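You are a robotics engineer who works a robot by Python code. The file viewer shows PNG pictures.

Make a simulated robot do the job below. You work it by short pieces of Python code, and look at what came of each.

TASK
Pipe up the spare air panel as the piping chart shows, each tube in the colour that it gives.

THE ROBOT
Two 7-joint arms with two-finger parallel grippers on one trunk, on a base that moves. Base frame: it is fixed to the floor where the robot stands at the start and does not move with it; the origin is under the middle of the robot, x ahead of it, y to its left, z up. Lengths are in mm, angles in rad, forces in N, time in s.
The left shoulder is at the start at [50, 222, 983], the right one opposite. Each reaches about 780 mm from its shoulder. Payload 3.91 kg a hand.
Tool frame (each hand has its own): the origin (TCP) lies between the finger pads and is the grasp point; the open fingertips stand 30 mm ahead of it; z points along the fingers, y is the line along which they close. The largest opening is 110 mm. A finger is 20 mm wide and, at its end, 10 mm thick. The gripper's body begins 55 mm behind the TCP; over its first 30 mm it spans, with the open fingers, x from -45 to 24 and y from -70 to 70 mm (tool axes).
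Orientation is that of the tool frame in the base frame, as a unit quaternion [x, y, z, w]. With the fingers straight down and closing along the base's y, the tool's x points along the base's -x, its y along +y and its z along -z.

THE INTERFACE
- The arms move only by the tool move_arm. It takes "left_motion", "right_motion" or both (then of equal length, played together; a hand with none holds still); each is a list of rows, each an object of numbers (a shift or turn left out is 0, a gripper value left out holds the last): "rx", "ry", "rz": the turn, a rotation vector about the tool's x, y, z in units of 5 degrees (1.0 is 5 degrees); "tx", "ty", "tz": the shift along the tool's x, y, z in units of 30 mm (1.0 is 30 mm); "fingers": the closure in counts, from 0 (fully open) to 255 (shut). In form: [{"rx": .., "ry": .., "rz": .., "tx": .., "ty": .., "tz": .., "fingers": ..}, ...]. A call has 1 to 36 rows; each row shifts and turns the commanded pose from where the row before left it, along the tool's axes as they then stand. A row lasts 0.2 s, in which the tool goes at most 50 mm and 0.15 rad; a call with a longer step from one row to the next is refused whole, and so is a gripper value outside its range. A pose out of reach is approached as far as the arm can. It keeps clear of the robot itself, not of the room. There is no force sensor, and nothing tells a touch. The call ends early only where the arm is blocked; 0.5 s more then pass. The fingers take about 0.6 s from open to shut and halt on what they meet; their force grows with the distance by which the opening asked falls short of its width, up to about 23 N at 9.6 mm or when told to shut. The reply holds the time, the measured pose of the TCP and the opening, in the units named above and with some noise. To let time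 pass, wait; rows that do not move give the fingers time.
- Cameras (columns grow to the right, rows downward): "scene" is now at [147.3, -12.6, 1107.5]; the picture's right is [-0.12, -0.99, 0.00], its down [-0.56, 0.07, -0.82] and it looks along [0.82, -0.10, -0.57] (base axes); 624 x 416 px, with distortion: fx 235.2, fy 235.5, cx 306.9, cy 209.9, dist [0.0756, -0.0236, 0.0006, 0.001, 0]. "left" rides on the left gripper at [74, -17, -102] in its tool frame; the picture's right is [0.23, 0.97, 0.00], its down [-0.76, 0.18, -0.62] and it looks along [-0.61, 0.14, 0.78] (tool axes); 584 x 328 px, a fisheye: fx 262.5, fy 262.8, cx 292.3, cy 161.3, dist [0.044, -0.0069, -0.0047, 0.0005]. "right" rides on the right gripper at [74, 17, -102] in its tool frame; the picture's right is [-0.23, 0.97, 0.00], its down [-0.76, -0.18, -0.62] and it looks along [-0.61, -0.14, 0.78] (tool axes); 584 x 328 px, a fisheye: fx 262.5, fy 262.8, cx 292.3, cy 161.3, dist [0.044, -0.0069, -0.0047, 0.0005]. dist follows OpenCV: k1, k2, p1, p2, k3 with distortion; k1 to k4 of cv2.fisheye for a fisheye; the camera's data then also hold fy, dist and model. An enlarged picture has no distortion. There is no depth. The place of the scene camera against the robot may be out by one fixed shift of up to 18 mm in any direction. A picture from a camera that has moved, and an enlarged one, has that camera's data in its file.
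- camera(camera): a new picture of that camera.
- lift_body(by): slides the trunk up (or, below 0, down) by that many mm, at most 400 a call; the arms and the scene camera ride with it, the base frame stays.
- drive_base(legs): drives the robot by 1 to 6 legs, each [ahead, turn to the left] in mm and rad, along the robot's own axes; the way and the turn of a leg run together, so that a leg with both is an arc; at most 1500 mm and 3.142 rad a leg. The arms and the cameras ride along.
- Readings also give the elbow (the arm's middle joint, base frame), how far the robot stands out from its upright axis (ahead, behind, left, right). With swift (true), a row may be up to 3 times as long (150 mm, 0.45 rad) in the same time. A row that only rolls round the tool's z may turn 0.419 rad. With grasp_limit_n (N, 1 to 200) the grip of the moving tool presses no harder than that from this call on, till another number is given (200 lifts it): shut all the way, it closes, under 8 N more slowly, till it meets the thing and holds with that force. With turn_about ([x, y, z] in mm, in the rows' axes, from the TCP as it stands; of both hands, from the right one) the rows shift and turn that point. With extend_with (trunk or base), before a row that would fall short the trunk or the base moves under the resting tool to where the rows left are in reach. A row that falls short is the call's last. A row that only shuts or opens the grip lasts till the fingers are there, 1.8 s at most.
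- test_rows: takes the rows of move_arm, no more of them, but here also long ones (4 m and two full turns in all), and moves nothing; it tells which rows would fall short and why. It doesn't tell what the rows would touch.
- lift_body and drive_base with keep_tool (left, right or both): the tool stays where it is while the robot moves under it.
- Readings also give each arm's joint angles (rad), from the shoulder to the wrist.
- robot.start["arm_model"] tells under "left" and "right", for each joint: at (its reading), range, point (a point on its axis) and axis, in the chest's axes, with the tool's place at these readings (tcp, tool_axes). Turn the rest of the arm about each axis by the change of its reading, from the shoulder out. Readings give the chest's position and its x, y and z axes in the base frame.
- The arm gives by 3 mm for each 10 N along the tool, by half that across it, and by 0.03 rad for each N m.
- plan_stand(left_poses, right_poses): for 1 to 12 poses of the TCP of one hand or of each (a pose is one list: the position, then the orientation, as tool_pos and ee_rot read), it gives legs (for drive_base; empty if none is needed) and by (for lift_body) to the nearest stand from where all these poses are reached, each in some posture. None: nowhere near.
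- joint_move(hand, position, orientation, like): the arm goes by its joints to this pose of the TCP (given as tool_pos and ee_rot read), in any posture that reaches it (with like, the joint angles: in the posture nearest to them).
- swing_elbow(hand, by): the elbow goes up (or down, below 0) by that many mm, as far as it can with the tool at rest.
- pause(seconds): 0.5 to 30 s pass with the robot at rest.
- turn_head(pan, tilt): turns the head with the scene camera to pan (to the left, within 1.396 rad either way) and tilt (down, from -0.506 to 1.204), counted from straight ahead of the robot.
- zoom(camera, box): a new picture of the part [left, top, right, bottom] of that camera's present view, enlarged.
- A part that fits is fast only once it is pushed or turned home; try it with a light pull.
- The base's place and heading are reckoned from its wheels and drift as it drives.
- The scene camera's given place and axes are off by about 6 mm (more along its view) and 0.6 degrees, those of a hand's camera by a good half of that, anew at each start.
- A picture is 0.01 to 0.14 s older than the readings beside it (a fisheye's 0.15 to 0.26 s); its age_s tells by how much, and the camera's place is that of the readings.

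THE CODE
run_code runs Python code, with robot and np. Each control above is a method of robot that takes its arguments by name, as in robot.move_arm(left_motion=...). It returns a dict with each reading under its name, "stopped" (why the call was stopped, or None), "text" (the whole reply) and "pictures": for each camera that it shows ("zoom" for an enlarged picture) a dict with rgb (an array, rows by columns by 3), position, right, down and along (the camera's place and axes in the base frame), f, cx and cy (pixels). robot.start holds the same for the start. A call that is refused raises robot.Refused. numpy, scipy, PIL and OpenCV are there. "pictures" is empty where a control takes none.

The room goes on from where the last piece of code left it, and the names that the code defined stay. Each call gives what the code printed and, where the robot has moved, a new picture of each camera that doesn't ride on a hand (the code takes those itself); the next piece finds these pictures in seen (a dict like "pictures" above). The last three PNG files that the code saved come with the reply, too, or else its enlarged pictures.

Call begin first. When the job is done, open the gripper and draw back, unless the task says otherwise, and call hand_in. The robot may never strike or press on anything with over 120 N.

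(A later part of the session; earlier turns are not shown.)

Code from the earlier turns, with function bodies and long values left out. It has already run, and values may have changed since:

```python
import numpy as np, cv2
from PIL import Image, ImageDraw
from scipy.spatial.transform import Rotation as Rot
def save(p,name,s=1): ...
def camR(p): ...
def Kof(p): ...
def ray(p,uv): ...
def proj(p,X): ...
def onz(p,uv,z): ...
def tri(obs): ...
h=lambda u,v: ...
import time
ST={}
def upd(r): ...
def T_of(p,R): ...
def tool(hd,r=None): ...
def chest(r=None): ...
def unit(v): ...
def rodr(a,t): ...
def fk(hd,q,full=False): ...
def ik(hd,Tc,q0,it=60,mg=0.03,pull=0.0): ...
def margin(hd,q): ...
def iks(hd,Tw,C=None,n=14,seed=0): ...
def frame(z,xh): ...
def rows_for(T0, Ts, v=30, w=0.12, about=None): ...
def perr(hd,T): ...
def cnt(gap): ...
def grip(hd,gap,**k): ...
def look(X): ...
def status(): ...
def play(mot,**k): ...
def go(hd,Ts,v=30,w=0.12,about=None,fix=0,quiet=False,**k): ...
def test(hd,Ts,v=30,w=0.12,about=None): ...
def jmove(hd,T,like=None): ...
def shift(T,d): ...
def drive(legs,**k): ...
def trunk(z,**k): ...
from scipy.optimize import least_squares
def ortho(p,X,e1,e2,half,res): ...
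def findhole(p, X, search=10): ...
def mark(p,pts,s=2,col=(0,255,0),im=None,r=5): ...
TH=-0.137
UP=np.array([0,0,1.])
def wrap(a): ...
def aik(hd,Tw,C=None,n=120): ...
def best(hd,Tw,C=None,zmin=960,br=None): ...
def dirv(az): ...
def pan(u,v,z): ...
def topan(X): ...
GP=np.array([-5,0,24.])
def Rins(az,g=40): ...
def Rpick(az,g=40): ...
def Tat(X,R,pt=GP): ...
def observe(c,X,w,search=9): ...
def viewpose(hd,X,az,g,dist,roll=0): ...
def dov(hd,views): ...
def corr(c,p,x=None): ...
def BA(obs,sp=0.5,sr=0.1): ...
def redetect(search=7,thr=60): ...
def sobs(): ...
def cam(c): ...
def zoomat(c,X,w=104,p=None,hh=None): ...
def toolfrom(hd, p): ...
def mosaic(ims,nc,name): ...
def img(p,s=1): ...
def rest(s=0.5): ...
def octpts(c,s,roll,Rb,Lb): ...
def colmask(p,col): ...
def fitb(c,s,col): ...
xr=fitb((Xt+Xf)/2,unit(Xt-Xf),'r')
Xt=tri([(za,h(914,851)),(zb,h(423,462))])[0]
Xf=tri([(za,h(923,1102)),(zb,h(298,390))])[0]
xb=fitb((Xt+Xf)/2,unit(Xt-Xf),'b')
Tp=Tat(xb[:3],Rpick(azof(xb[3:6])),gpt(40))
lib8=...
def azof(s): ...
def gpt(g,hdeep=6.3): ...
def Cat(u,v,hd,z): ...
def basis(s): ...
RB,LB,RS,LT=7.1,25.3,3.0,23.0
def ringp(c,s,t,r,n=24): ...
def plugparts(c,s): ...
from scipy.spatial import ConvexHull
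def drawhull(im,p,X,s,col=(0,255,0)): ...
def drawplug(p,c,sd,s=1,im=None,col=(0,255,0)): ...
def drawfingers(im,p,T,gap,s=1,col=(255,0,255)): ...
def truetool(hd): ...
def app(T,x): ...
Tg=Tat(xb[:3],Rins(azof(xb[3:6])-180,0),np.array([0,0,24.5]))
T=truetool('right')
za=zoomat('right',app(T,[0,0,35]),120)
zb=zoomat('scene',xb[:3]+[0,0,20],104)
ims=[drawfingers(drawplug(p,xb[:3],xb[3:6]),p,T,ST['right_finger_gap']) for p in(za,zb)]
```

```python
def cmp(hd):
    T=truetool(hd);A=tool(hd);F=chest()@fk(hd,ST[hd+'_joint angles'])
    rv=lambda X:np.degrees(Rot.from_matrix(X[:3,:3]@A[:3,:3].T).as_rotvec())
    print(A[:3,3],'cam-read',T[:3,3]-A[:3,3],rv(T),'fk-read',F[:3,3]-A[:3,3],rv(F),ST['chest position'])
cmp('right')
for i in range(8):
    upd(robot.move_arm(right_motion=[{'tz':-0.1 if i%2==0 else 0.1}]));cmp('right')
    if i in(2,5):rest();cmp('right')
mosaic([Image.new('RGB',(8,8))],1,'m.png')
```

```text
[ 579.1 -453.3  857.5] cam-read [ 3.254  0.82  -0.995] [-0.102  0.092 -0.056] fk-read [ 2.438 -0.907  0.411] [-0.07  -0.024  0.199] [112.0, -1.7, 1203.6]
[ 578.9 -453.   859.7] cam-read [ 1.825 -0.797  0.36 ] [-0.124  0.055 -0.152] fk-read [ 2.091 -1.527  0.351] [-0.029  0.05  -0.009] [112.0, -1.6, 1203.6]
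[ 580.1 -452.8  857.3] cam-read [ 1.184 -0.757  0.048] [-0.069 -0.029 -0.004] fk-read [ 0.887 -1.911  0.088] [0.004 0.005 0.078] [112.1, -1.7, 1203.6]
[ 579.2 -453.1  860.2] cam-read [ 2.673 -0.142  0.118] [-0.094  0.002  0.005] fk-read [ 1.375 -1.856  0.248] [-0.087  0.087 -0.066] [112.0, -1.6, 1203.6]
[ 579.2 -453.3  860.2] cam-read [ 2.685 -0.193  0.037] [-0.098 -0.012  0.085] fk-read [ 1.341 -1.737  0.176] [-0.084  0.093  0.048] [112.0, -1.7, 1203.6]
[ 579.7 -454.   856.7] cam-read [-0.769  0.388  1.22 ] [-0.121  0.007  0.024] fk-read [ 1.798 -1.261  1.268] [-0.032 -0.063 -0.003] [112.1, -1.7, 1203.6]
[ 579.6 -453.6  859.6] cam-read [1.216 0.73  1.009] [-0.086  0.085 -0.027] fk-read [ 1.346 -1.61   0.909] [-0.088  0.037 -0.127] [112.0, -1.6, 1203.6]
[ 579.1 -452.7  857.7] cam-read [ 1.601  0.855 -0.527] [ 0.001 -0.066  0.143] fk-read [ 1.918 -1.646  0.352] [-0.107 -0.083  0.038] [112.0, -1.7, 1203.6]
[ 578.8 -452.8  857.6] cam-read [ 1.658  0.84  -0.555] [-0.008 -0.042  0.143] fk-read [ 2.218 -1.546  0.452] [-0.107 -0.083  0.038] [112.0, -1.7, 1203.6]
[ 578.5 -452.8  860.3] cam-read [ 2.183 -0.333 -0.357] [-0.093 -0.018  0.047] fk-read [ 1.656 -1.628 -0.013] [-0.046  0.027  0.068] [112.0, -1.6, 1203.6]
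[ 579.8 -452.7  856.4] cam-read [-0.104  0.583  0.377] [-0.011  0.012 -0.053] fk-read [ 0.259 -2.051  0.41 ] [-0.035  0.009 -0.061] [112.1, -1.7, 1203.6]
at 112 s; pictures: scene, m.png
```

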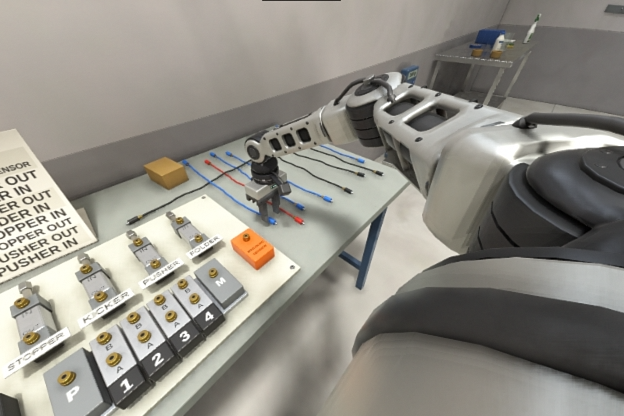

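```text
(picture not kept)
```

```python
go('right',shift(Tg,[0,0,0.5]),v=12,fix=1)
print(grip('right',0))
rest();za=zoomat('right',app(tool('right'),[0,0,25]),120)
go('right',shift(Tg,[0,0,150]),v=20);rest()
print(ST['right_finger_gap'])
zb=zoomat('right',app(tool('right'),[0,0,25]),120)
look([700,-450,900]);zc=zoomat('scene',[720,-470,900],200)
mosaic([img(za),img(zb)],2,'m.png');img(zc,2).save('a.png')
```

```text
right err [ 0.224 -0.729  0.558] 0.52 q [1.421, 0.77, -2.007, 1.007, 1.777, -1.052, 0.138]
13.9
right err [0.324 2.071 2.258] 0.37 q [1.733, 0.888, -1.983, 1.203, 1.772, -1.347, 0.19]
13.9
at 118 s; pictures: scene, m.png, a.png
```

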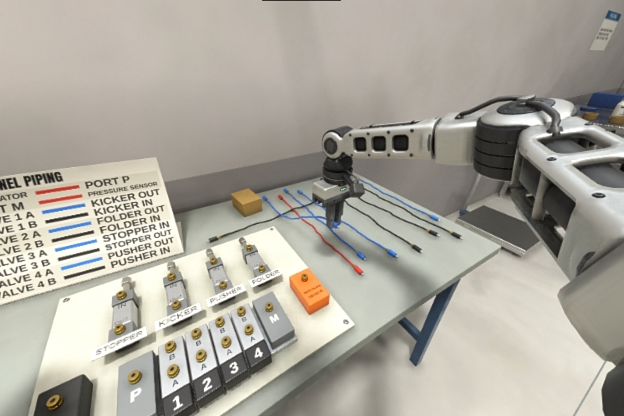

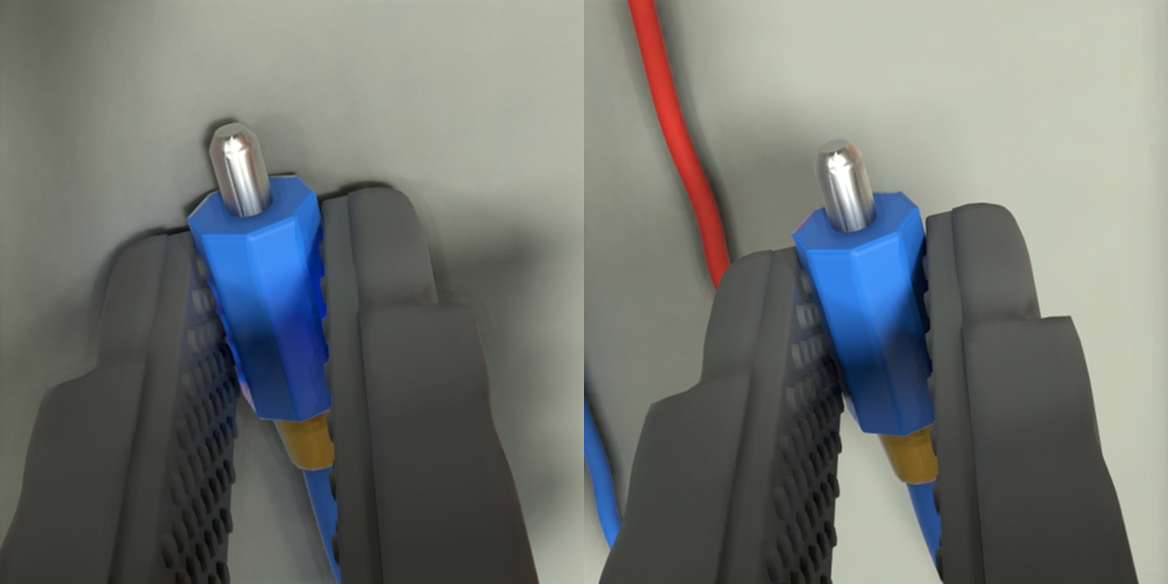

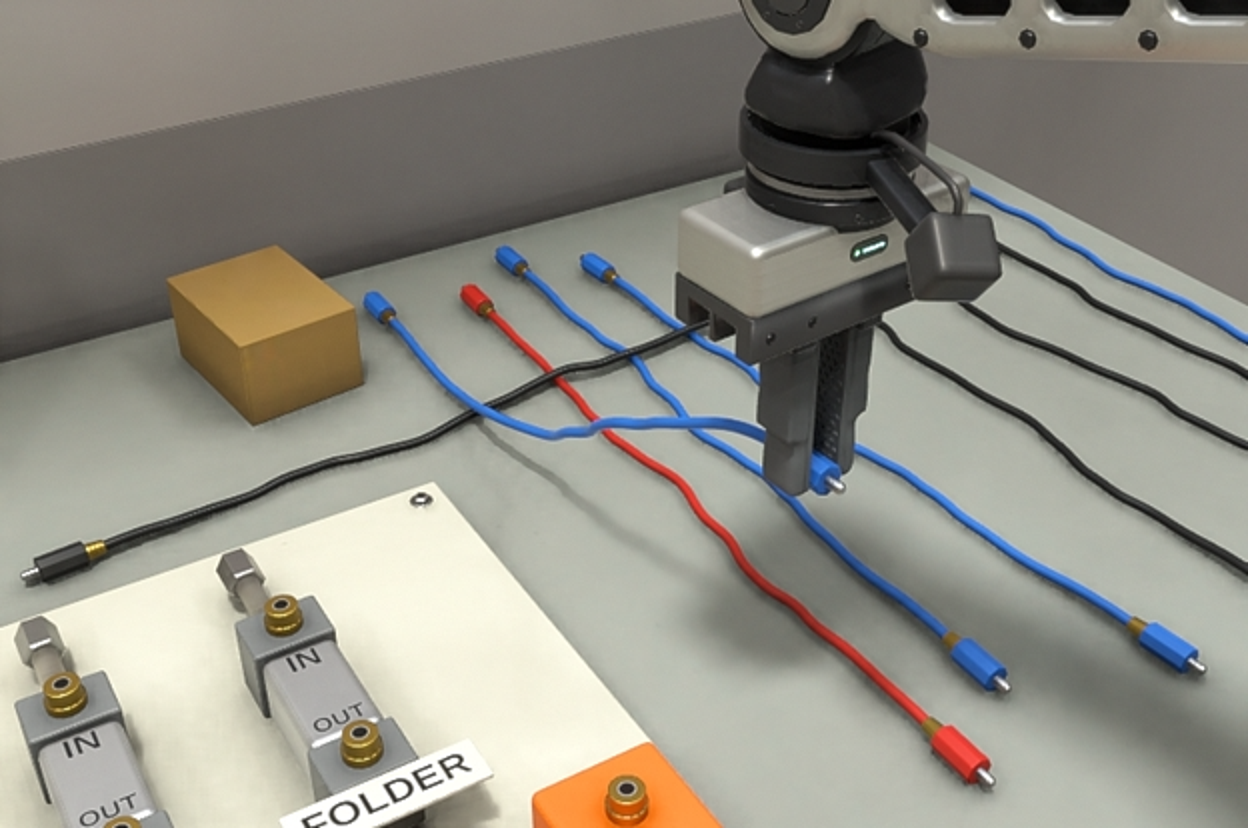

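```python
T1=Tat(pan(340,140,1100),Rins(4,20));T2=Tat(pan(330,150,1250),Rins(4,50))
for T in(T1,T2):print(best('right',T,br=-1))
print(test('right',[T1,T2]))
go('right',[T1,T2],v=18);rest()
look([700,-450,1000]);zc=zoomat('scene',[720,-470,1030],360);img(zc,2).save('a.png')
```

```text
(array([ 1.944,  0.973, -1.842,  1.323,  1.671, -1.324,  0.268]), np.float64(0.683200019900075), array([ 269.618, -484.463, 1269.625]))
(array([ 2.1  ,  1.14 , -1.686,  1.585,  1.463, -1.125,  0.421]), np.float64(0.8668136777664373), array([ 217.635, -504.531, 1277.66 ]))
every row is in reach
right err [-1.324  1.256 -0.403] 0.33 q [2.18, 1.119, -1.772, 1.555, 1.508, -1.112, 0.41]
at 125 s; pictures: scene, a.png
```

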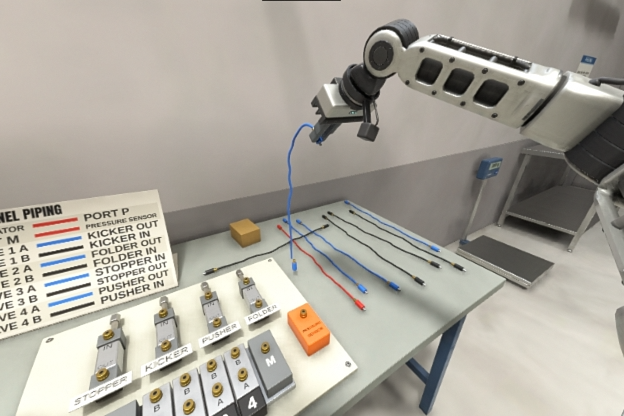

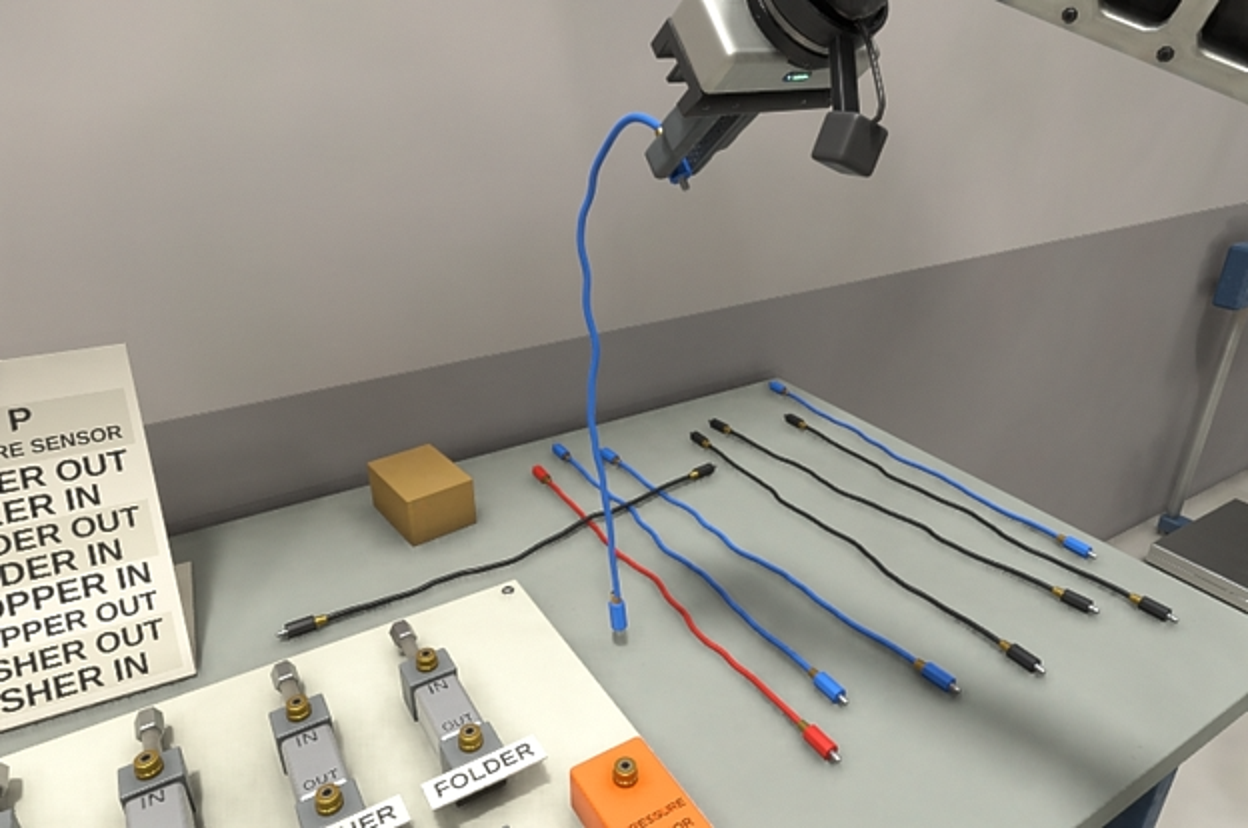

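```python
lib9 = r'''
def boxpts(T,lo,hi): return np.array([[x,y,z] for x in(lo[0],hi[0]) for y in(lo[1],hi[1]) for z in(lo[2],hi[2])])@T[:3,:3].T+T[:3,3]
def handboxes(T,gap):
    g=gap/2
    return [(T,np.array(a,float),np.array(b,float)) for a,b in[([-10,g+.8,-55],[10,g+11,29.5]),([-10,-g-11,-55],[10,-g-.8,29.5]),([-11,g+1,-55],[11,g+17,2]),([-11,-g-17,-55],[11,-g-1,2]),([-45,-60,-100],[24,60,-55]),([60,-35,-135],[100,35,-104])]]
def hidden(o,X,boxes):
    hid=np.zeros(len(X),bool)
    for T,lo,hi in boxes:
        a=(o-T[:3,3])@T[:3,:3];b=(X-T[:3,3])@T[:3,:3];d=b-a;d[np.abs(d)<1e-9]=1e-9
        t1=(lo-a)/d;t2=(hi-a)/d;tn=np.minimum(t1,t2).max(1);tf=np.maximum(t1,t2).min(1)
        hid|=(tn<tf)&(tn<1)&(tn>0.02)
    return hid
def _model():
    z=np.array([0,0,1.]);o=np.zeros(3)
    stem=np.vstack([ringp(o,z,LB/2,RS),ringp(o,z,LT-3.2,RS),ringp(o,z,LT-1.2,2.4),ringp(o,z,LT,1.5)])
    return [np.vstack([ringp(o,z,LB/2,RB),ringp(o,z,-LB/2,RB)]),stem,np.vstack([ringp(o,z,-LB/2,4.6),ringp(o,z,-23,3.4)])]
PM=_model()
def Rs_(s): s,a,b=basis(s);return np.array([a,b,s]).T
def plugparts(c,s): R=Rs_(s);return [m@R.T+c for m in PM]
def silh(p,c,s,boxes):
    R=Rs_(s);W=[m@R.T+c for m in PM];U=[proj(p,w) for w in W];Hs=[ConvexHull(u) for u in U];out=[];o=p['position']
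    front=(o-c)@s>LB/2;back=(o-c)@s<-LB/2
    for i in range(3):
        v=Hs[i].vertices;a=v;b=np.roll(v,-1);L=np.linalg.norm(U[i][b]-U[i][a],axis=1);cum=np.r_[0,np.cumsum(L)]
        tt=np.linspace(0,cum[-1],[70,44,30][i],endpoint=False);k=np.searchsorted(cum,tt,'right')-1;f=((tt-cum[k])/L[k])[:,None]
        M=PM[i][a[k]]*(1-f)+PM[i][b[k]]*f;X=M@R.T+c;uv=proj(p,X);d=(U[i][b]-U[i][a])[k]/L[k][:,None];n=np.c_[d[:,1],-d[:,0]]
        ok=~hidden(o,X,boxes)
        for j in range(3):
            if j==i:continue
            ins=(uv@Hs[j].equations[:,:2].T+Hs[j].equations[:,2]).max(1)<1.0
            if (i==1 and j==0 and front) or (i==2 and j==0 and back):continue
            ok&=~ins
        if i==2: ok&=M[:,2]>-22.5
        out+=[(M[q],uv[q],n[q],i) for q in np.where(ok)[0]]
    return out
def fitplug(pics,c,s,boxes=(),plane=None,sc=3.,ss=0.15,steps=(3,2,1.2,0.8,0.5,0.5),verbose=True):
    c=np.array(c,float);s=unit(s);c0=c.copy();s0=s.copy()
    ims=[]
    for p in pics:
        l=cv2.cvtColor(p['rgb'],cv2.COLOR_RGB2LAB).astype(np.float32);l[...,1:]*=2.0;ims.append(cv2.GaussianBlur(l,(0,0),1.0))
    for rg in steps:
        data=[]
        for p,im in zip(pics,ims):
            S=silh(p,c,s,boxes)
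            if len(S)<5:data.append(None);continue
            M=np.array([a[0] for a in S]);uv=np.array([a[1] for a in S]);n=np.array([a[2] for a in S]);pt=np.array([a[3] for a in S])
            pm=p['f']/((c-p['position'])@p['along']);K=max(2.,rg*pm);t=np.linspace(-K,K,41);dl=max(1.,0.2*pm)
            def smp(tt):
                g=(uv[:,None]+tt[None,:,None]*n[:,None]).astype(np.float32);return cv2.remap(im,g[...,0],g[...,1],cv2.INTER_LINEAR,borderMode=cv2.BORDER_REPLICATE)
            G=np.linalg.norm(smp(t+dl)-smp(t-dl),axis=2);Gw=np.sqrt(G)*np.exp(-0.5*(t/K)**2*0.8)
            j=Gw.argmax(1);g=G[np.arange(len(j)),j];w=np.clip(g/25,0,1)*(g>5)*(j>0)*(j<40)
            data.append((M,uv+t[j][:,None]*n,n,w/pm*np.where(pt==1,1.3,1)))
        R=Rs_(s)
        def res(x):
            Rn=R@Rot.from_rotvec([x[3],x[4],0]).as_matrix();r=[]
            for p,d in zip(pics,data):
                if d: r.append(((proj(p,d[0]@Rn.T+c+x[:3])-d[1])*d[2]).sum(1)*d[3]/max(0.15,rg*0.25))
            pr=[(c+x[:3]-c0)/sc,(Rn[:,2]-s0)/ss]
            if plane is not None: pr.append([((c+x[:3]-plane[0])@plane[1])/0.3,Rn[:,2]@plane[1]/0.01])
            e=np.concatenate(r);return np.r_[np.sign(e)*np.sqrt(np.log1p(e*e)),np.concatenate(pr)]
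        so=least_squares(res,np.zeros(5),x_scale=[1,1,1,.05,.05],max_nfev=12)
        c=c+so.x[:3];s=(R@Rot.from_rotvec([so.x[3],so.x[4],0]).as_matrix())[:,2]
    q=float((np.abs(so.fun)<0.8).mean())
    if verbose:print('plug',c,s,'inl',round(q,2))
    return c,s
def findplug(p,X,col,rad=60):
    # brass ferrule next to a body of the given colour, near the picture of X
    im=p['rgb'].astype(float);R,G,B=im[...,0],im[...,1],im[...,2]
    br=((G-B)/(G+B+1)>0.25)&(R>G)&(R<1.7*G)&(G>35)
    n,l,st,ce=cv2.connectedComponentsWithStats(cv2.morphologyEx(br.astype(np.uint8),cv2.MORPH_CLOSE,np.ones((3,3))))
    pm=p['f']/np.linalg.norm(np.array(X)-p['position']);u=proj(p,X)
    c=[(np.linalg.norm(ce[i]-u)/pm,ce[i]) for i in range(1,n) if 12<st[i,4]/pm**2<130]
    c=[a for a in c if a[0]<rad]
    return min(c,key=lambda a:a[0])[1] if c else None
def crop(im,uv,w):
    return im.crop((int(uv[0]-w/2),int(uv[1]-w/2),int(uv[0]+w/2),int(uv[1]+w/2)))
def tile(p,X,mm=90,px=400,plug=None,holes=(),T=None,gap=14):
    pm=p['f']/((np.array(X)-p['position'])@p['along']);s=px/(mm*pm);u=proj(p,X)
    q=dict(p);M=np.array([[s,0,px/2-s*u[0]],[0,s,px/2-s*u[1]]]);q['rgb']=cv2.warpAffine(p['rgb'],M,(px,px),flags=cv2.INTER_CUBIC)
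    q['f']=p['f']*s;q['cx']=p['cx']*s+M[0,2];q['cy']=p['cy']*s+M[1,2];im=Image.fromarray(q['rgb'])
    if plug is not None:drawplug(q,plug[0],plug[1],1,im)
    for H in holes:drawhull(im,q,ringp(np.array(H),UP,0,3.4),1,(255,0,255))
    if T is not None:drawfingers(im,q,T,gap)
    return im
'''
open('lib9.py','w').write(lib9); exec(lib9)
T3=Tat(pan(300,120,1420),Rins(20,50));T4=Tat(pan(40,40,1430),Rins(55,50))
TLw=Tat(pan(-150,10,1030),Rins(-60,40))
print(best('right',T4,br=-1),best('left',TLw,br=-1))
go('right',[T3,T4],v=14);go('left',TLw);grip('left',60)
look(pan(-20,80,1100));rest(3)
save(cam('left'),'l.png',1)
```

```text
(array([ 2.315,  0.613, -1.422,  1.287,  2.137, -1.38 , -0.036]), np.float64(0.6274684101966355), array([ 293.533, -405.932, 1374.556])) (array([ 0.668,  0.679, -0.453,  2.096,  1.221, -1.526, -0.143]), np.float64(0.41720749426098935), array([ 375.823,  369.454, 1024.692]))
right err [1.273 0.077 1.097] 0.42 q [2.311, 0.621, -1.422, 1.307, 2.129, -1.37, -0.028]
left err [ 1.231  0.265 -0.829] 0.11 q [1.393, 1.052, -1.414, 2.094, 1.51, -0.92, -0.019]
at 144 s; pictures: scene, l.png
```

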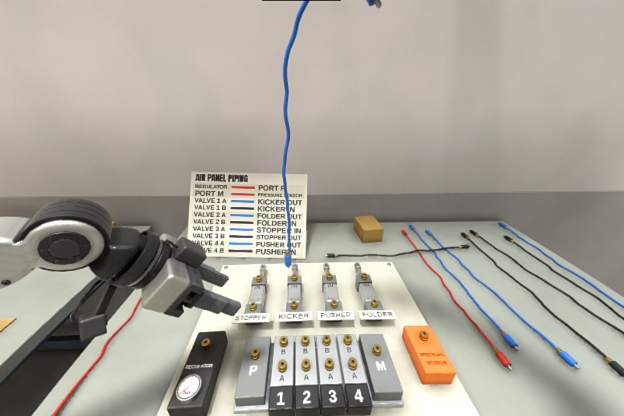

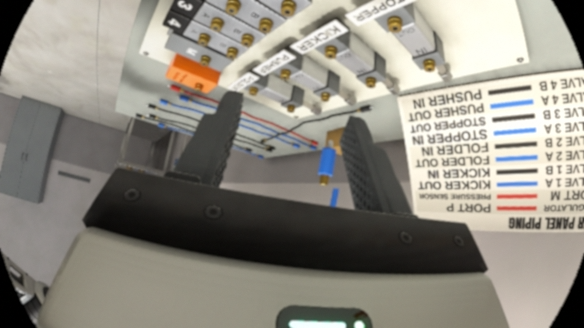

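```python
Xh=pan(-30,75,1000)
p1=cam('left');p2=cam('scene');print(tri([(p1,(327,162)),(p2,(288,261))]))
Xh=tri([(p1,(327,162)),(p2,(288,261))])[0]
ims=[]
for i in range(6):
    z=zoomat('left',Xh,97,p1);ims.append(img(z).resize((300,300)));print(findplug(z,Xh,'b'));rest(0.5)
mosaic(ims,3,'m.png')
```

```text
(array([ 672.631,  -55.681, 1006.618]), [8.1, 8.1])
[ 46.974 381.071]
[ 33.777 376.057]
[175.265 404.763]
[332.882 456.718]
[350.188 456.424]
[232.617 418.736]
at 156 s; pictures: scene, m.png
```

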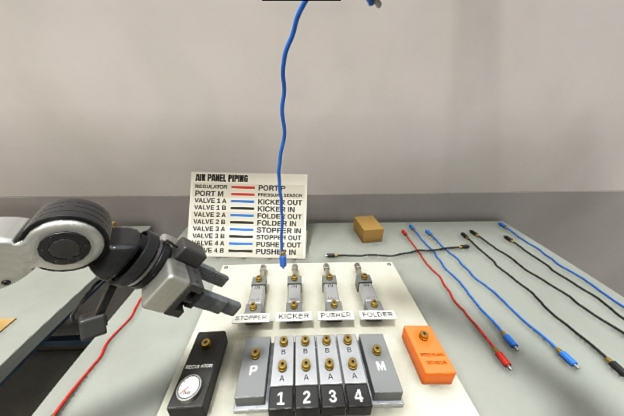

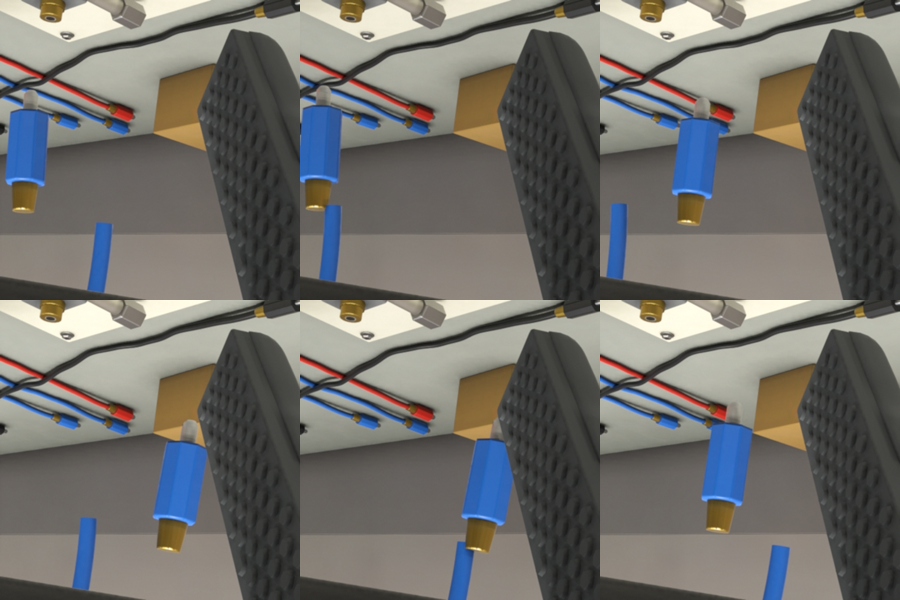

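```python
lib10 = r'''
from scipy.spatial.transform import Slerp
from math import comb
def path_poses(T0,Ts,n,about=None):
    # Bezier through the control poses, min-jerk in time
    a=np.zeros(3) if about is None else np.array(about,float);A=[T0]+list(Ts);m=len(A)-1;out=[]
    for i in range(1,n+1):
        t=i/n;t=t**3*(10-15*t+6*t*t);P=[app(T,a) for T in A];R=[T[:3,:3] for T in A]
        for k in range(m):
            P=[P[j]*(1-t)+P[j+1]*t for j in range(len(P)-1)]
            R=[R[j]@Rot.from_rotvec(Rot.from_matrix(R[j].T@R[j+1]).as_rotvec()*t).as_matrix() for j in range(len(R)-1)]
        out.append(T_of(P[0]-R[0]@a,R[0]))
    return out
def smrows(T0,Ts,n,about=None): return rows_for(T0,path_poses(T0,Ts,n,about),48,0.145)
def sm(n=18,about=GP,quiet=False,**tg):
    mot={}
    for hd,Ts in tg.items():
        if isinstance(Ts,np.ndarray) and Ts.ndim==2: Ts=[Ts];tg[hd]=Ts
        mot[hd]=smrows(tool(hd),Ts,n,about)
    ok=play(mot)
    for hd,Ts in tg.items():
        e,a=perr(hd,Ts[-1])
        if not quiet or not ok or np.linalg.norm(e)>5:print(hd,'err',e,round(a,2),'q',ST[hd+'_joint angles'])
    return ok
def rel(hd,d,n=1,**k):
    # relative world shift in n rows, with no pose feedback
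    T=tool(hd);t=T[:3,:3].T@np.array(d,float)/30/n
    return play({hd:[dict(tx=float(t[0]),ty=float(t[1]),tz=float(t[2]))]*n},**k)
def blank(): Image.new('RGB',(8,8)).save('m.png')
'''
open('lib10.py','w').write(lib10); exec(lib10)
hang=np.array([672.,-50,1006])-app(tool('right'),GP);print(hang)
Td=Tat(pan(228,150,1006)-hang,Rins(55,50))
sm(20,right=Td)
sm(14,right=shift(Td,[0,0,-(1006-23-810)-8]))
look(pan(200,100,900));rest(2)
z=zoomat('scene',pan(228,150,830),104);save(z,'a.png')
```

```text
[  98.919   93.253 -422.7  ]
right err [-2.352  1.063  1.097] 0.09 q [2.304, 0.728, -1.379, 0.44, 2.049, -1.92, -0.845]
right err [ 1.648 -1.037  0.497] 0.15 q [1.923, 1.265, -1.426, 1.312, 2.206, -1.457, -0.777]
at 171 s; pictures: scene, a.png
```

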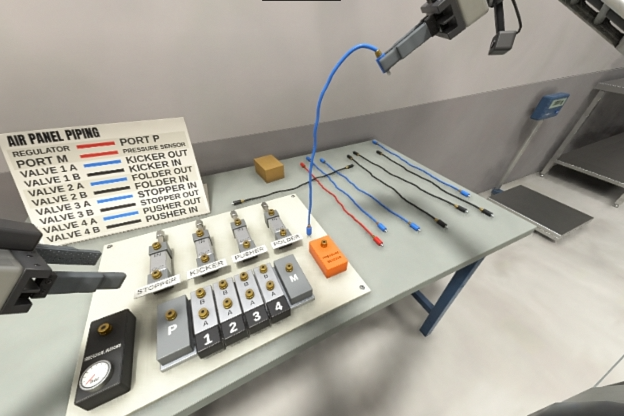

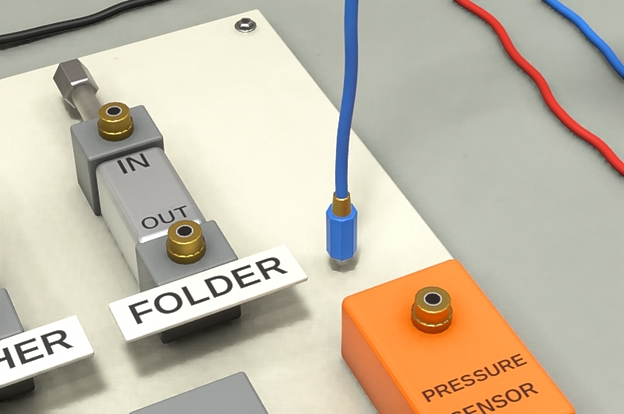

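```python
print(topan(onz(z,(342,263),812)))
T=tool('right');rel('right',[0,0,16],24)
sm(16,right=shift(Td,[0,0,-20]))
sm(26,right=Tat(pan(-50,30,1000)-hang,Rins(55,50)))
look(pan(-50,30,1000))
Xh=pan(-50,30,1000);p1=cam('left');ims=[]
for i in range(6):
    z=zoomat('left',Xh,120,p1);ims.append(img(z).resize((300,300)));print(findplug(z,Xh,'b'));rest(0.5)
mosaic(ims,3,'m.png')
```

```text
[231.56  128.156 812.   ]
right err [0.748 0.563 0.297] 0.15 q [2.269, 0.831, -1.391, 0.623, 2.098, -1.862, -0.787]
right err [ 1.839  1.447 -1.803] 0.47 q [2.396, 0.824, -1.36, 1.655, 2.192, -1.389, 0.178]
[342.097 156.044]
[342.186 156.078]
[342.144 156.044]
[342.16 156.16]
[342.237 156.189]
[342.159 156.099]
at 190 s; pictures: scene, m.png
```

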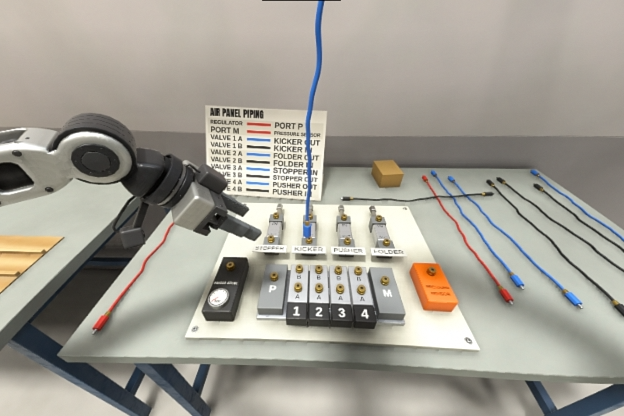

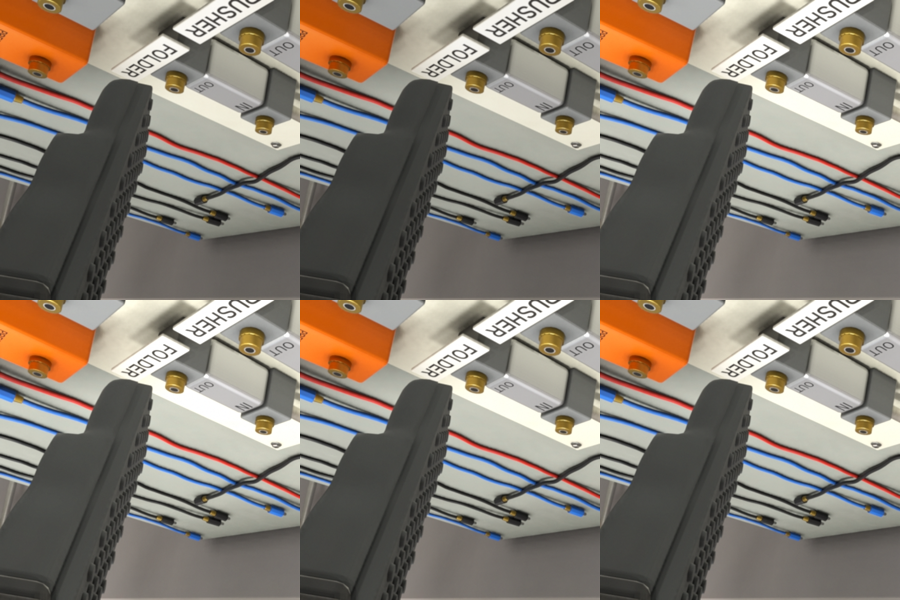

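```python
p2=cam('scene');X=onz(p2,(307,232),1000);print(topan(X))
GH=gpt(40,9)
sm(10,left=Tat(X-dirv(-60)*70,Rins(-60,40),GH))
p1=cam('left');ims=[]
for i in range(4):
    z=zoomat('left',X,120,p1);z2=zoomat('scene',X,104,p2);ims+=[img(z).resize((300,300)),tile(z2,X,120,300)];rest(0.5)
mosaic(ims,4,'m.png')
```

```text
[ -49.027   14.444 1000.   ]
left err [ 0.146 -0.551 -1.333] 0.07 q [1.328, 0.972, -1.459, 2.196, 1.269, -0.892, 0.216]
at 194 s; pictures: scene, m.png
```

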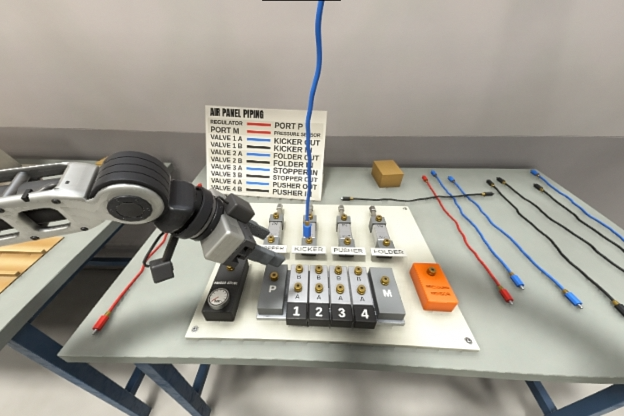

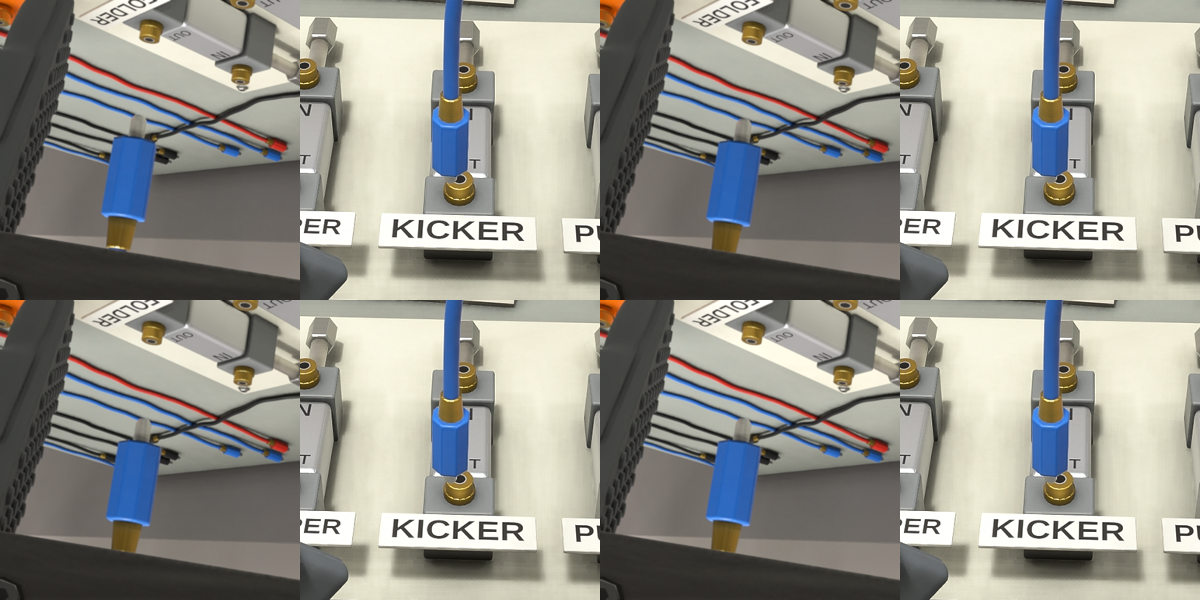

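```python
X0,e=tri([(z,np.array([133,179])*584/300),(z2,proj(z2,X))]);print(X0,e)
TLc=truetool('left');bx=handboxes(TLc,60)
c,s=fitplug([z,z2],X0,-UP,bx)
mosaic([tile(p,c,70,400,(c,s)) for p in(z,z2)],2,'m.png')
```

```text
[ 552.667  -50.133 1010.174] [1.4, 1.4]
plug [ 554.442  -50.558 1012.698] [-0.01  -0.001 -1.   ] inl 0.67
at 194 s; pictures: m.png
```

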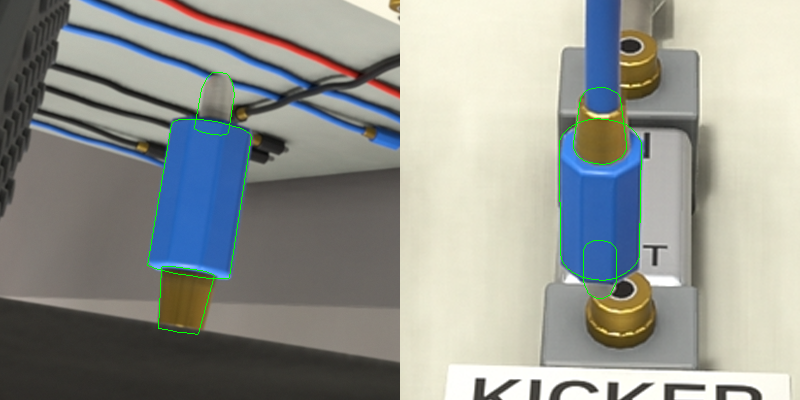

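```python
def sdir(g): g=np.radians(g);return np.array([np.sin(g),0,np.cos(g)])
CP=GH+3*sdir(40);print(CP)
def intool(T,c,s):
    cc=(c-T[:3,3])@T[:3,:3];ss=s@T[:3,:3];return cc,ss
def seeplug(hd,c,s,cams=None,held=False,gap=None,w=104,steps=(3,2,1.2,0.8,0.5,0.5),extra=()):
    cams=cams or [hd,'scene'];pics=[zoomat(k,c+6*s,w if k!='scene' else 104) for k in cams]
    T=toolfrom(hd,pics[0]);gap=gap or ST[hd+'_finger_gap'];bx=handboxes(T,gap)+list(extra)
    c,s=fitplug(pics,c,s,bx,steps=steps)
    cc,ss=intool(T,c,s);print(' in tool',cc,'gamma',round(np.degrees(np.arctan2(ss[0],ss[2])),1),'side',round(np.degrees(ss[1]),1))
    return c,s,pics,T
grip('left',36)
Tg=Tat(c,Rins(-60,40),CP);sm(12,left=Tg);rest()
c,s,pics,T=seeplug('left',c,s)
ims=[tile(p,c,70,400,(c,s),T=T,gap=36) for p in pics];mosaic(ims,2,'m.png')
```

```text
[-2.197  0.    25.297]
left err [0.976 0.862 0.665] 0.07 q [1.375, 0.723, -1.461, 2.044, 1.225, -0.949, 0.325]
plug [ 553.051  -50.672 1014.548] [ 0.002 -0.021 -1.   ] inl 0.66
 in tool [-3.573 -0.207 21.889] gamma 38.8 side -0.3
at 198 s; pictures: scene, m.png
```

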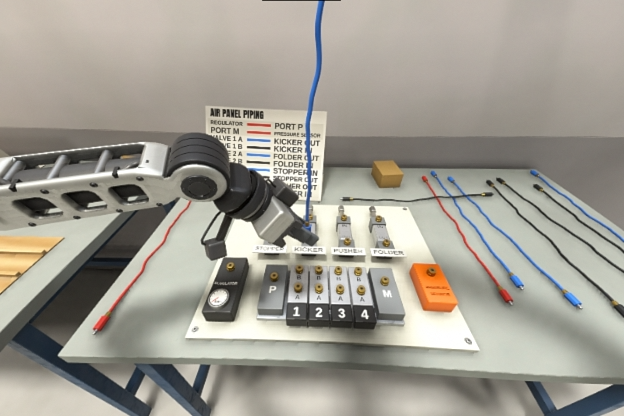

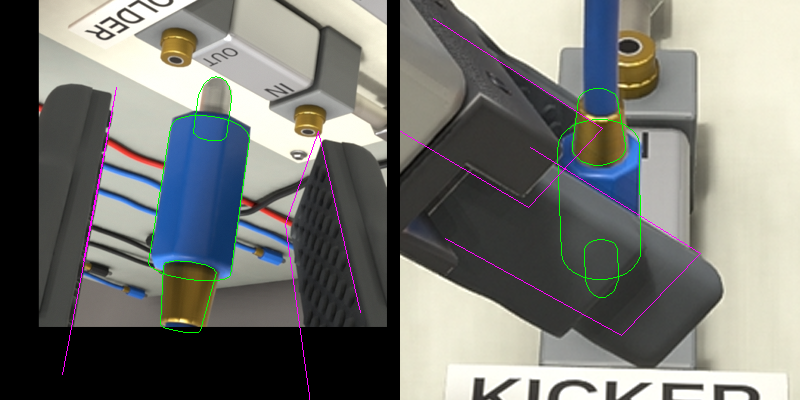

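```python
cc,ss=intool(T,c,s);rel('left',T[:3,:3]@(cc-CP),2)
print(grip('left',0));rest()
c,s,pics,T=seeplug('left',c,s)
ims=[tile(p,c,60,400,(c,s),T=T,gap=14) for p in pics];mosaic(ims,2,'m.png')
IH={'left':intool(T,c,s)}
```

```text
13.9
plug [ 552.148  -50.454 1014.407] [-0.048  0.044 -0.998] inl 0.82
 in tool [-0.76  -0.122 25.448] gamma 43.4 side -1.6
at 199 s; pictures: scene, m.png
```

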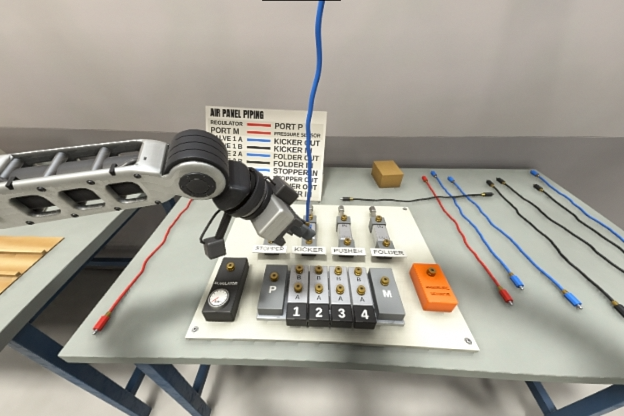

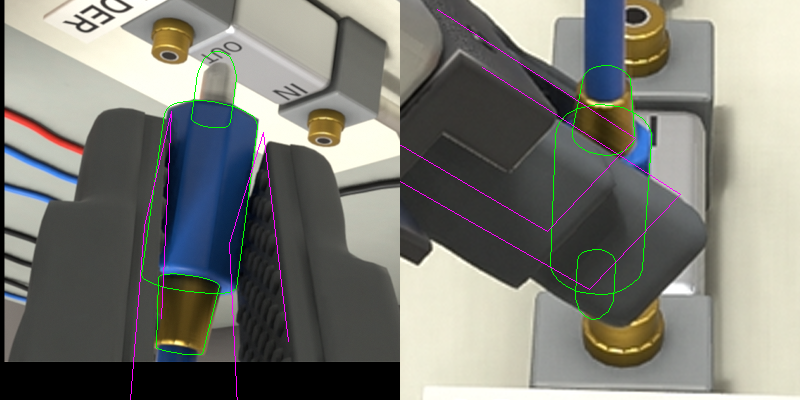

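```python
TL1=Tat(pan(-70,-40,1250),Rins(-85,40),CP);TR1=Tat(pan(260,40,1250),Rins(75,40))
print(best('left',TL1,br=-1),best('right',TR1,br=-1))
sm(22,left=[shift(tool('left'),[0,30,100]),TL1],right=[shift(tool('right'),[0,-150,0]),TR1])
look(app(TL1,CP));rest(1)
T=truetool('left');c=app(T,CP)
za=zoomat('left',c+[0,0,-4],97);zb=zoomat('scene',c,104)
mosaic([tile(za,c,56,700),tile(zb,c,70,700,T=T)],2,'m.png')
```

```text
(array([ 1.92 ,  0.725, -1.307,  1.785,  2.163, -1.311, -0.289]), np.float64(0.6961884626999306), array([ 433.141,  364.684, 1291.711])) (array([ 2.269,  1.068, -1.904,  1.297,  2.418, -1.566, -0.979]), np.float64(0.4410362870391671), array([ 220.972, -493.268, 1304.012]))
left err [-1.173 -0.471 -0.533] 0.47 q [1.766, 0.679, -1.101, 1.777, 2.053, -1.426, -0.234]
right err [ 0.139 -0.473 -0.129] 0.67 q [1.969, 1.091, -1.445, 1.312, 2.229, -1.66, -0.871]
at 206 s; pictures: scene, m.png
```

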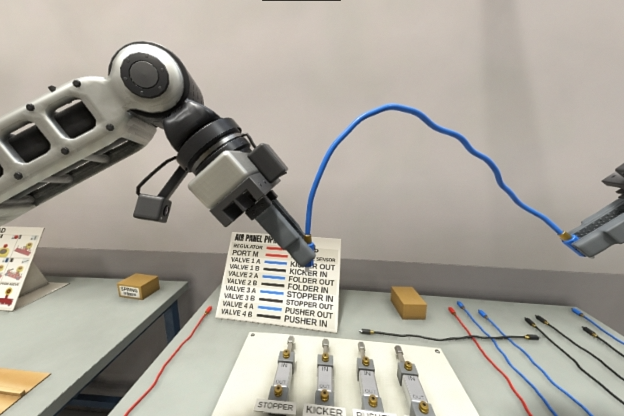

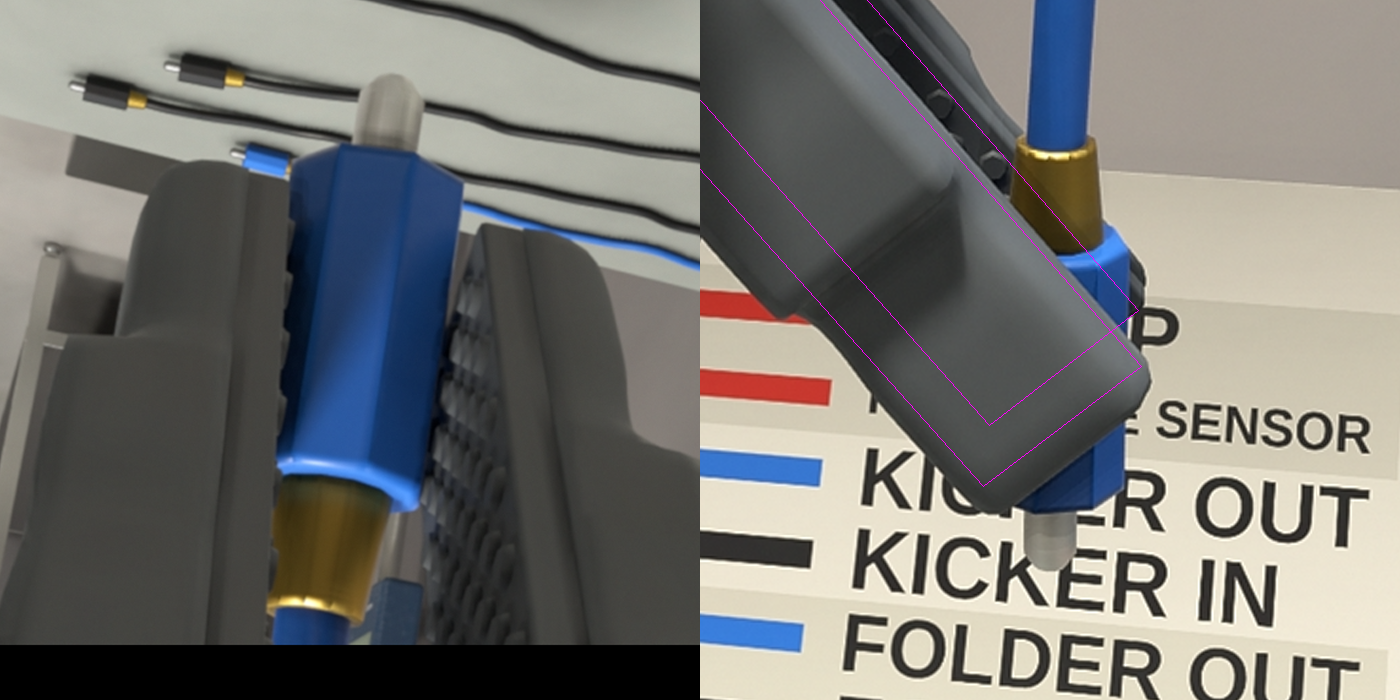

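```python
lib11 = r'''
DIM=np.array([7.3,12.65,2.6,21.5,4.6,3.5,23.0])   # body R, half length, stem r, tip, ferrule r1, r2, end
_an=np.arange(16)*np.pi/8
def _ring(z,r,n=16): a=np.arange(n)*2*np.pi/n;return np.c_[r*np.cos(a),r*np.sin(a),np.full(n,z)]
def model(D,octa=True):
    n=8 if octa else 24;rb=D[0] if octa else D[0]*0.975
    return [np.vstack([_ring(D[1]-.4,rb,n),_ring(-D[1]+.4,rb,n),_ring(D[1],rb-.4,n),_ring(-D[1],rb-.4,n)]),
            np.vstack([_ring(D[1],D[2]),_ring(D[3]-2.4,D[2]),_ring(D[3]-1.0,D[2]*.85),_ring(D[3],D[2]*.5)]),
            np.vstack([_ring(-D[1],D[4]),_ring(-D[6],D[5])])]
def plugparts(c,s): R=Rs_(s);return [m@R.T+c for m in model(DIM,False)]
def silh(p,c,R,PM,boxes):
    s=R[:,2];W=[m@R.T+c for m in PM];U=[proj(p,w) for w in W];Hs=[ConvexHull(u) for u in U];out=[];o=p['position']
    front=(o-c)@s>DIM[1];back=(o-c)@s<-DIM[1];off=np.cumsum([0]+[len(m) for m in PM]);pm=p['f']/((c-o)@p['along']);H,Wd=p['rgb'].shape[:2]
    for i in range(3):
        v=Hs[i].vertices;a=v;b=np.roll(v,-1);L=np.linalg.norm(U[i][b]-U[i][a],axis=1);cum=np.r_[0,np.cumsum(L)]
        tt=np.linspace(0,cum[-1],[80,50,44][i],endpoint=False);k=np.searchsorted(cum,tt,'right')-1;f=((tt-cum[k])/L[k])[:,None]
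        M=PM[i][a[k]]*(1-f)+PM[i][b[k]]*f;X=M@R.T+c;uv=proj(p,X);d=(U[i][b]-U[i][a])[k]/L[k][:,None];n=np.c_[d[:,1],-d[:,0]]
        ok=~hidden(o,X,boxes)&(uv[:,0]>4)&(uv[:,0]<Wd-5)&(uv[:,1]>4)&(uv[:,1]<H-5)
        for j in range(3):
            if j==i:continue
            ins=(uv@Hs[j].equations[:,:2].T+Hs[j].equations[:,2]).max(1)<0.4*pm
            if (i==1 and j==0 and front) or (i==2 and j==0 and back):continue
            if i==0 and ((j==1 and not front) or (j==2 and not back)):continue
            ok&=~ins
        if i==2 and back:
            ax=proj(p,c-s*40)-proj(p,c);ax/=np.linalg.norm(ax);ok&=~((M[:,2]<-DIM[6]+.3)&(n@ax>0.5))
        out+=[(off[i]+a[k[q]],off[i]+b[k[q]],f[q,0],uv[q],n[q],i) for q in np.where(ok)[0]]
    return out
def fitplug1(pics,ims,c,R,boxes,steps,c0,s0,sc,ss,plane,D,free,octa):
    for rg in steps:
        data=[];PM=model(D,octa)
        for p,im in zip(pics,ims):
            S=silh(p,c,R,PM,boxes)
            if len(S)<5:data.append(None);continue
            ia,ib,f,uv,n,pt=[np.array([a[i] for a in S]) for i in range(6)]
            pm=p['f']/((c-p['position'])@p['along']);K=max(2.,rg*pm);t=np.linspace(-K,K,61);dl=max(1.,0.15*pm)
            def smp(tt):
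                g=(uv[:,None]+tt[None,:,None]*n[:,None]).astype(np.float32);return cv2.remap(im,g[...,0],g[...,1],cv2.INTER_LINEAR,borderMode=cv2.BORDER_REPLICATE)
            G=np.linalg.norm(smp(t+dl)-smp(t-dl),axis=2);Gw=np.sqrt(G)*np.exp(-0.5*(t/K)**2*0.6)
            j=Gw.argmax(1);g=G[np.arange(len(j)),j];w=np.clip(g/20,0,1)*(g>4)*(j>0)*(j<60)
            data.append((ia,ib,f[:,None],uv+t[j][:,None]*n,n,w/pm*np.where(pt==1,1.3,1)))
        def res(x):
            Rn=R@Rot.from_rotvec(x[3:6]).as_matrix();r=[];V=np.vstack(model(D+x[6:],octa) if free else PM)@Rn.T+c+x[:3]
            for p,d in zip(pics,data):
                if d: r.append(((proj(p,V[d[0]]*(1-d[2])+V[d[1]]*d[2])-d[3])*d[4]).sum(1)*d[5]/max(0.13,rg*0.25))
            pr=[(c+x[:3]-c0)/sc,(Rn[:,2]-s0)/ss,[x[5]],x[6:]]
            if plane is not None: pr.append([((c+x[:3]-plane[0])@plane[1])/plane[2],Rn[:,2]@plane[1]/0.005])
            e=np.concatenate(r);return np.r_[np.sign(e)*np.sqrt(np.log1p(e*e)),np.concatenate(pr)]
        N=13 if free else 6
        so=least_squares(res,np.zeros(N),x_scale=np.r_[1,1,1,.05,.05,.2,np.ones(N-6)*.3],max_nfev=8)
        c=c+so.x[:3];R=R@Rot.from_rotvec(so.x[3:6]).as_matrix()
        if free:D=D+so.x[6:]
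    w=np.concatenate([d[5]>0 for d in data if d]);e=np.abs(so.fun[:len(w)])
    return c,R,D,float((w&(e<0.8)).mean())
def fitplug(pics,c,s,boxes=(),plane=None,sc=3.,ss=0.15,steps=(3,2,1.2),free=False,verbose=True,s0=None):
    c=np.array(c,float);s=unit(s);c0=c.copy();s0=s.copy() if s0 is None else s0;ims=[]
    for p in pics:
        l=cv2.cvtColor(p['rgb'],cv2.COLOR_RGB2LAB).astype(np.float32);l[...,1:]*=2.0;ims.append(cv2.GaussianBlur(l,(0,0),1.0))
    c,R,D,q=fitplug1(pics,ims,c,Rs_(s),boxes,steps,c0,s0,sc,ss,plane,DIM,False,False)
    o=[fitplug1(pics,ims,c,R@rodr(UP,ro),boxes,(1.0,0.7,0.5,0.5),c0,s0,sc,ss,plane,DIM,free,True) for ro in(0,0.26,0.52)]
    c,R,D,q=max(o,key=lambda a:a[3])
    if verbose:print('plug',c,R[:,2],'inl',round(q,2),D if free else '')
    return c,R[:,2]
def seeplug(hd,c,s,cams=None,gap=None,w=104,extra=(),**k):
    cams=cams or [hd,'scene'];pics=[zoomat(k_,c+2*s,w if k_!='scene' else 104) for k_ in cams]
    T=toolfrom(hd,pics[0]);gap=gap or ST[hd+'_finger_gap'];bx=handboxes(T,gap)+list(extra)
    c,s=fitplug(pics,c,s,bx,**k)
    cc,ss=intool(T,c,s);print(' in tool',cc,'gamma',round(np.degrees(np.arctan2(ss[0],ss[2])),1),'side',round(np.degrees(ss[1]),1))
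    return c,s,pics,T
def sdir(g): g=np.radians(g);return np.array([np.sin(g),0,np.cos(g)])
def intool(T,c,s): return (c-T[:3,3])@T[:3,:3],s@T[:3,:3]
def gam(ss): return np.degrees(np.arctan2(ss[0],ss[2]))
'''
open('lib11.py','w').write(lib11); exec(lib11)
t=time.time();bx=handboxes(T,14)
c,s=fitplug([za,zb],app(T,CP),T[:3,:3]@sdir(40),bx,free=True);print(intool(T,c,s),gam(intool(T,c,s)[1]),time.time()-t)
c1,s1=fitplug([za],app(T,CP),T[:3,:3]@sdir(40),bx);print(intool(T,c1,s1),gam(intool(T,c1,s1)[1]))
mosaic([tile(za,c,56,600,(c,s)),tile(zb,c,56,600,(c,s))],2,'m.png')
```

```text
plug [ 512.136  -23.234 1249.317] [-0.007  0.011 -1.   ] inl 0.78 [ 7.427 13.158  2.687 22.247  4.687  3.816 23.024]
(array([-1.49 ,  0.335, 26.659]), array([ 0.651, -0.008,  0.759])) 40.59842015410118 1.0091845989227295
plug [ 511.777  -18.688 1251.005] [-0.007  0.018 -1.   ] inl 0.84 
(array([ 0.885, -0.267, 22.459]), array([ 0.656, -0.009,  0.754])) 41.02873618017773
at 206 s; pictures: m.png
```

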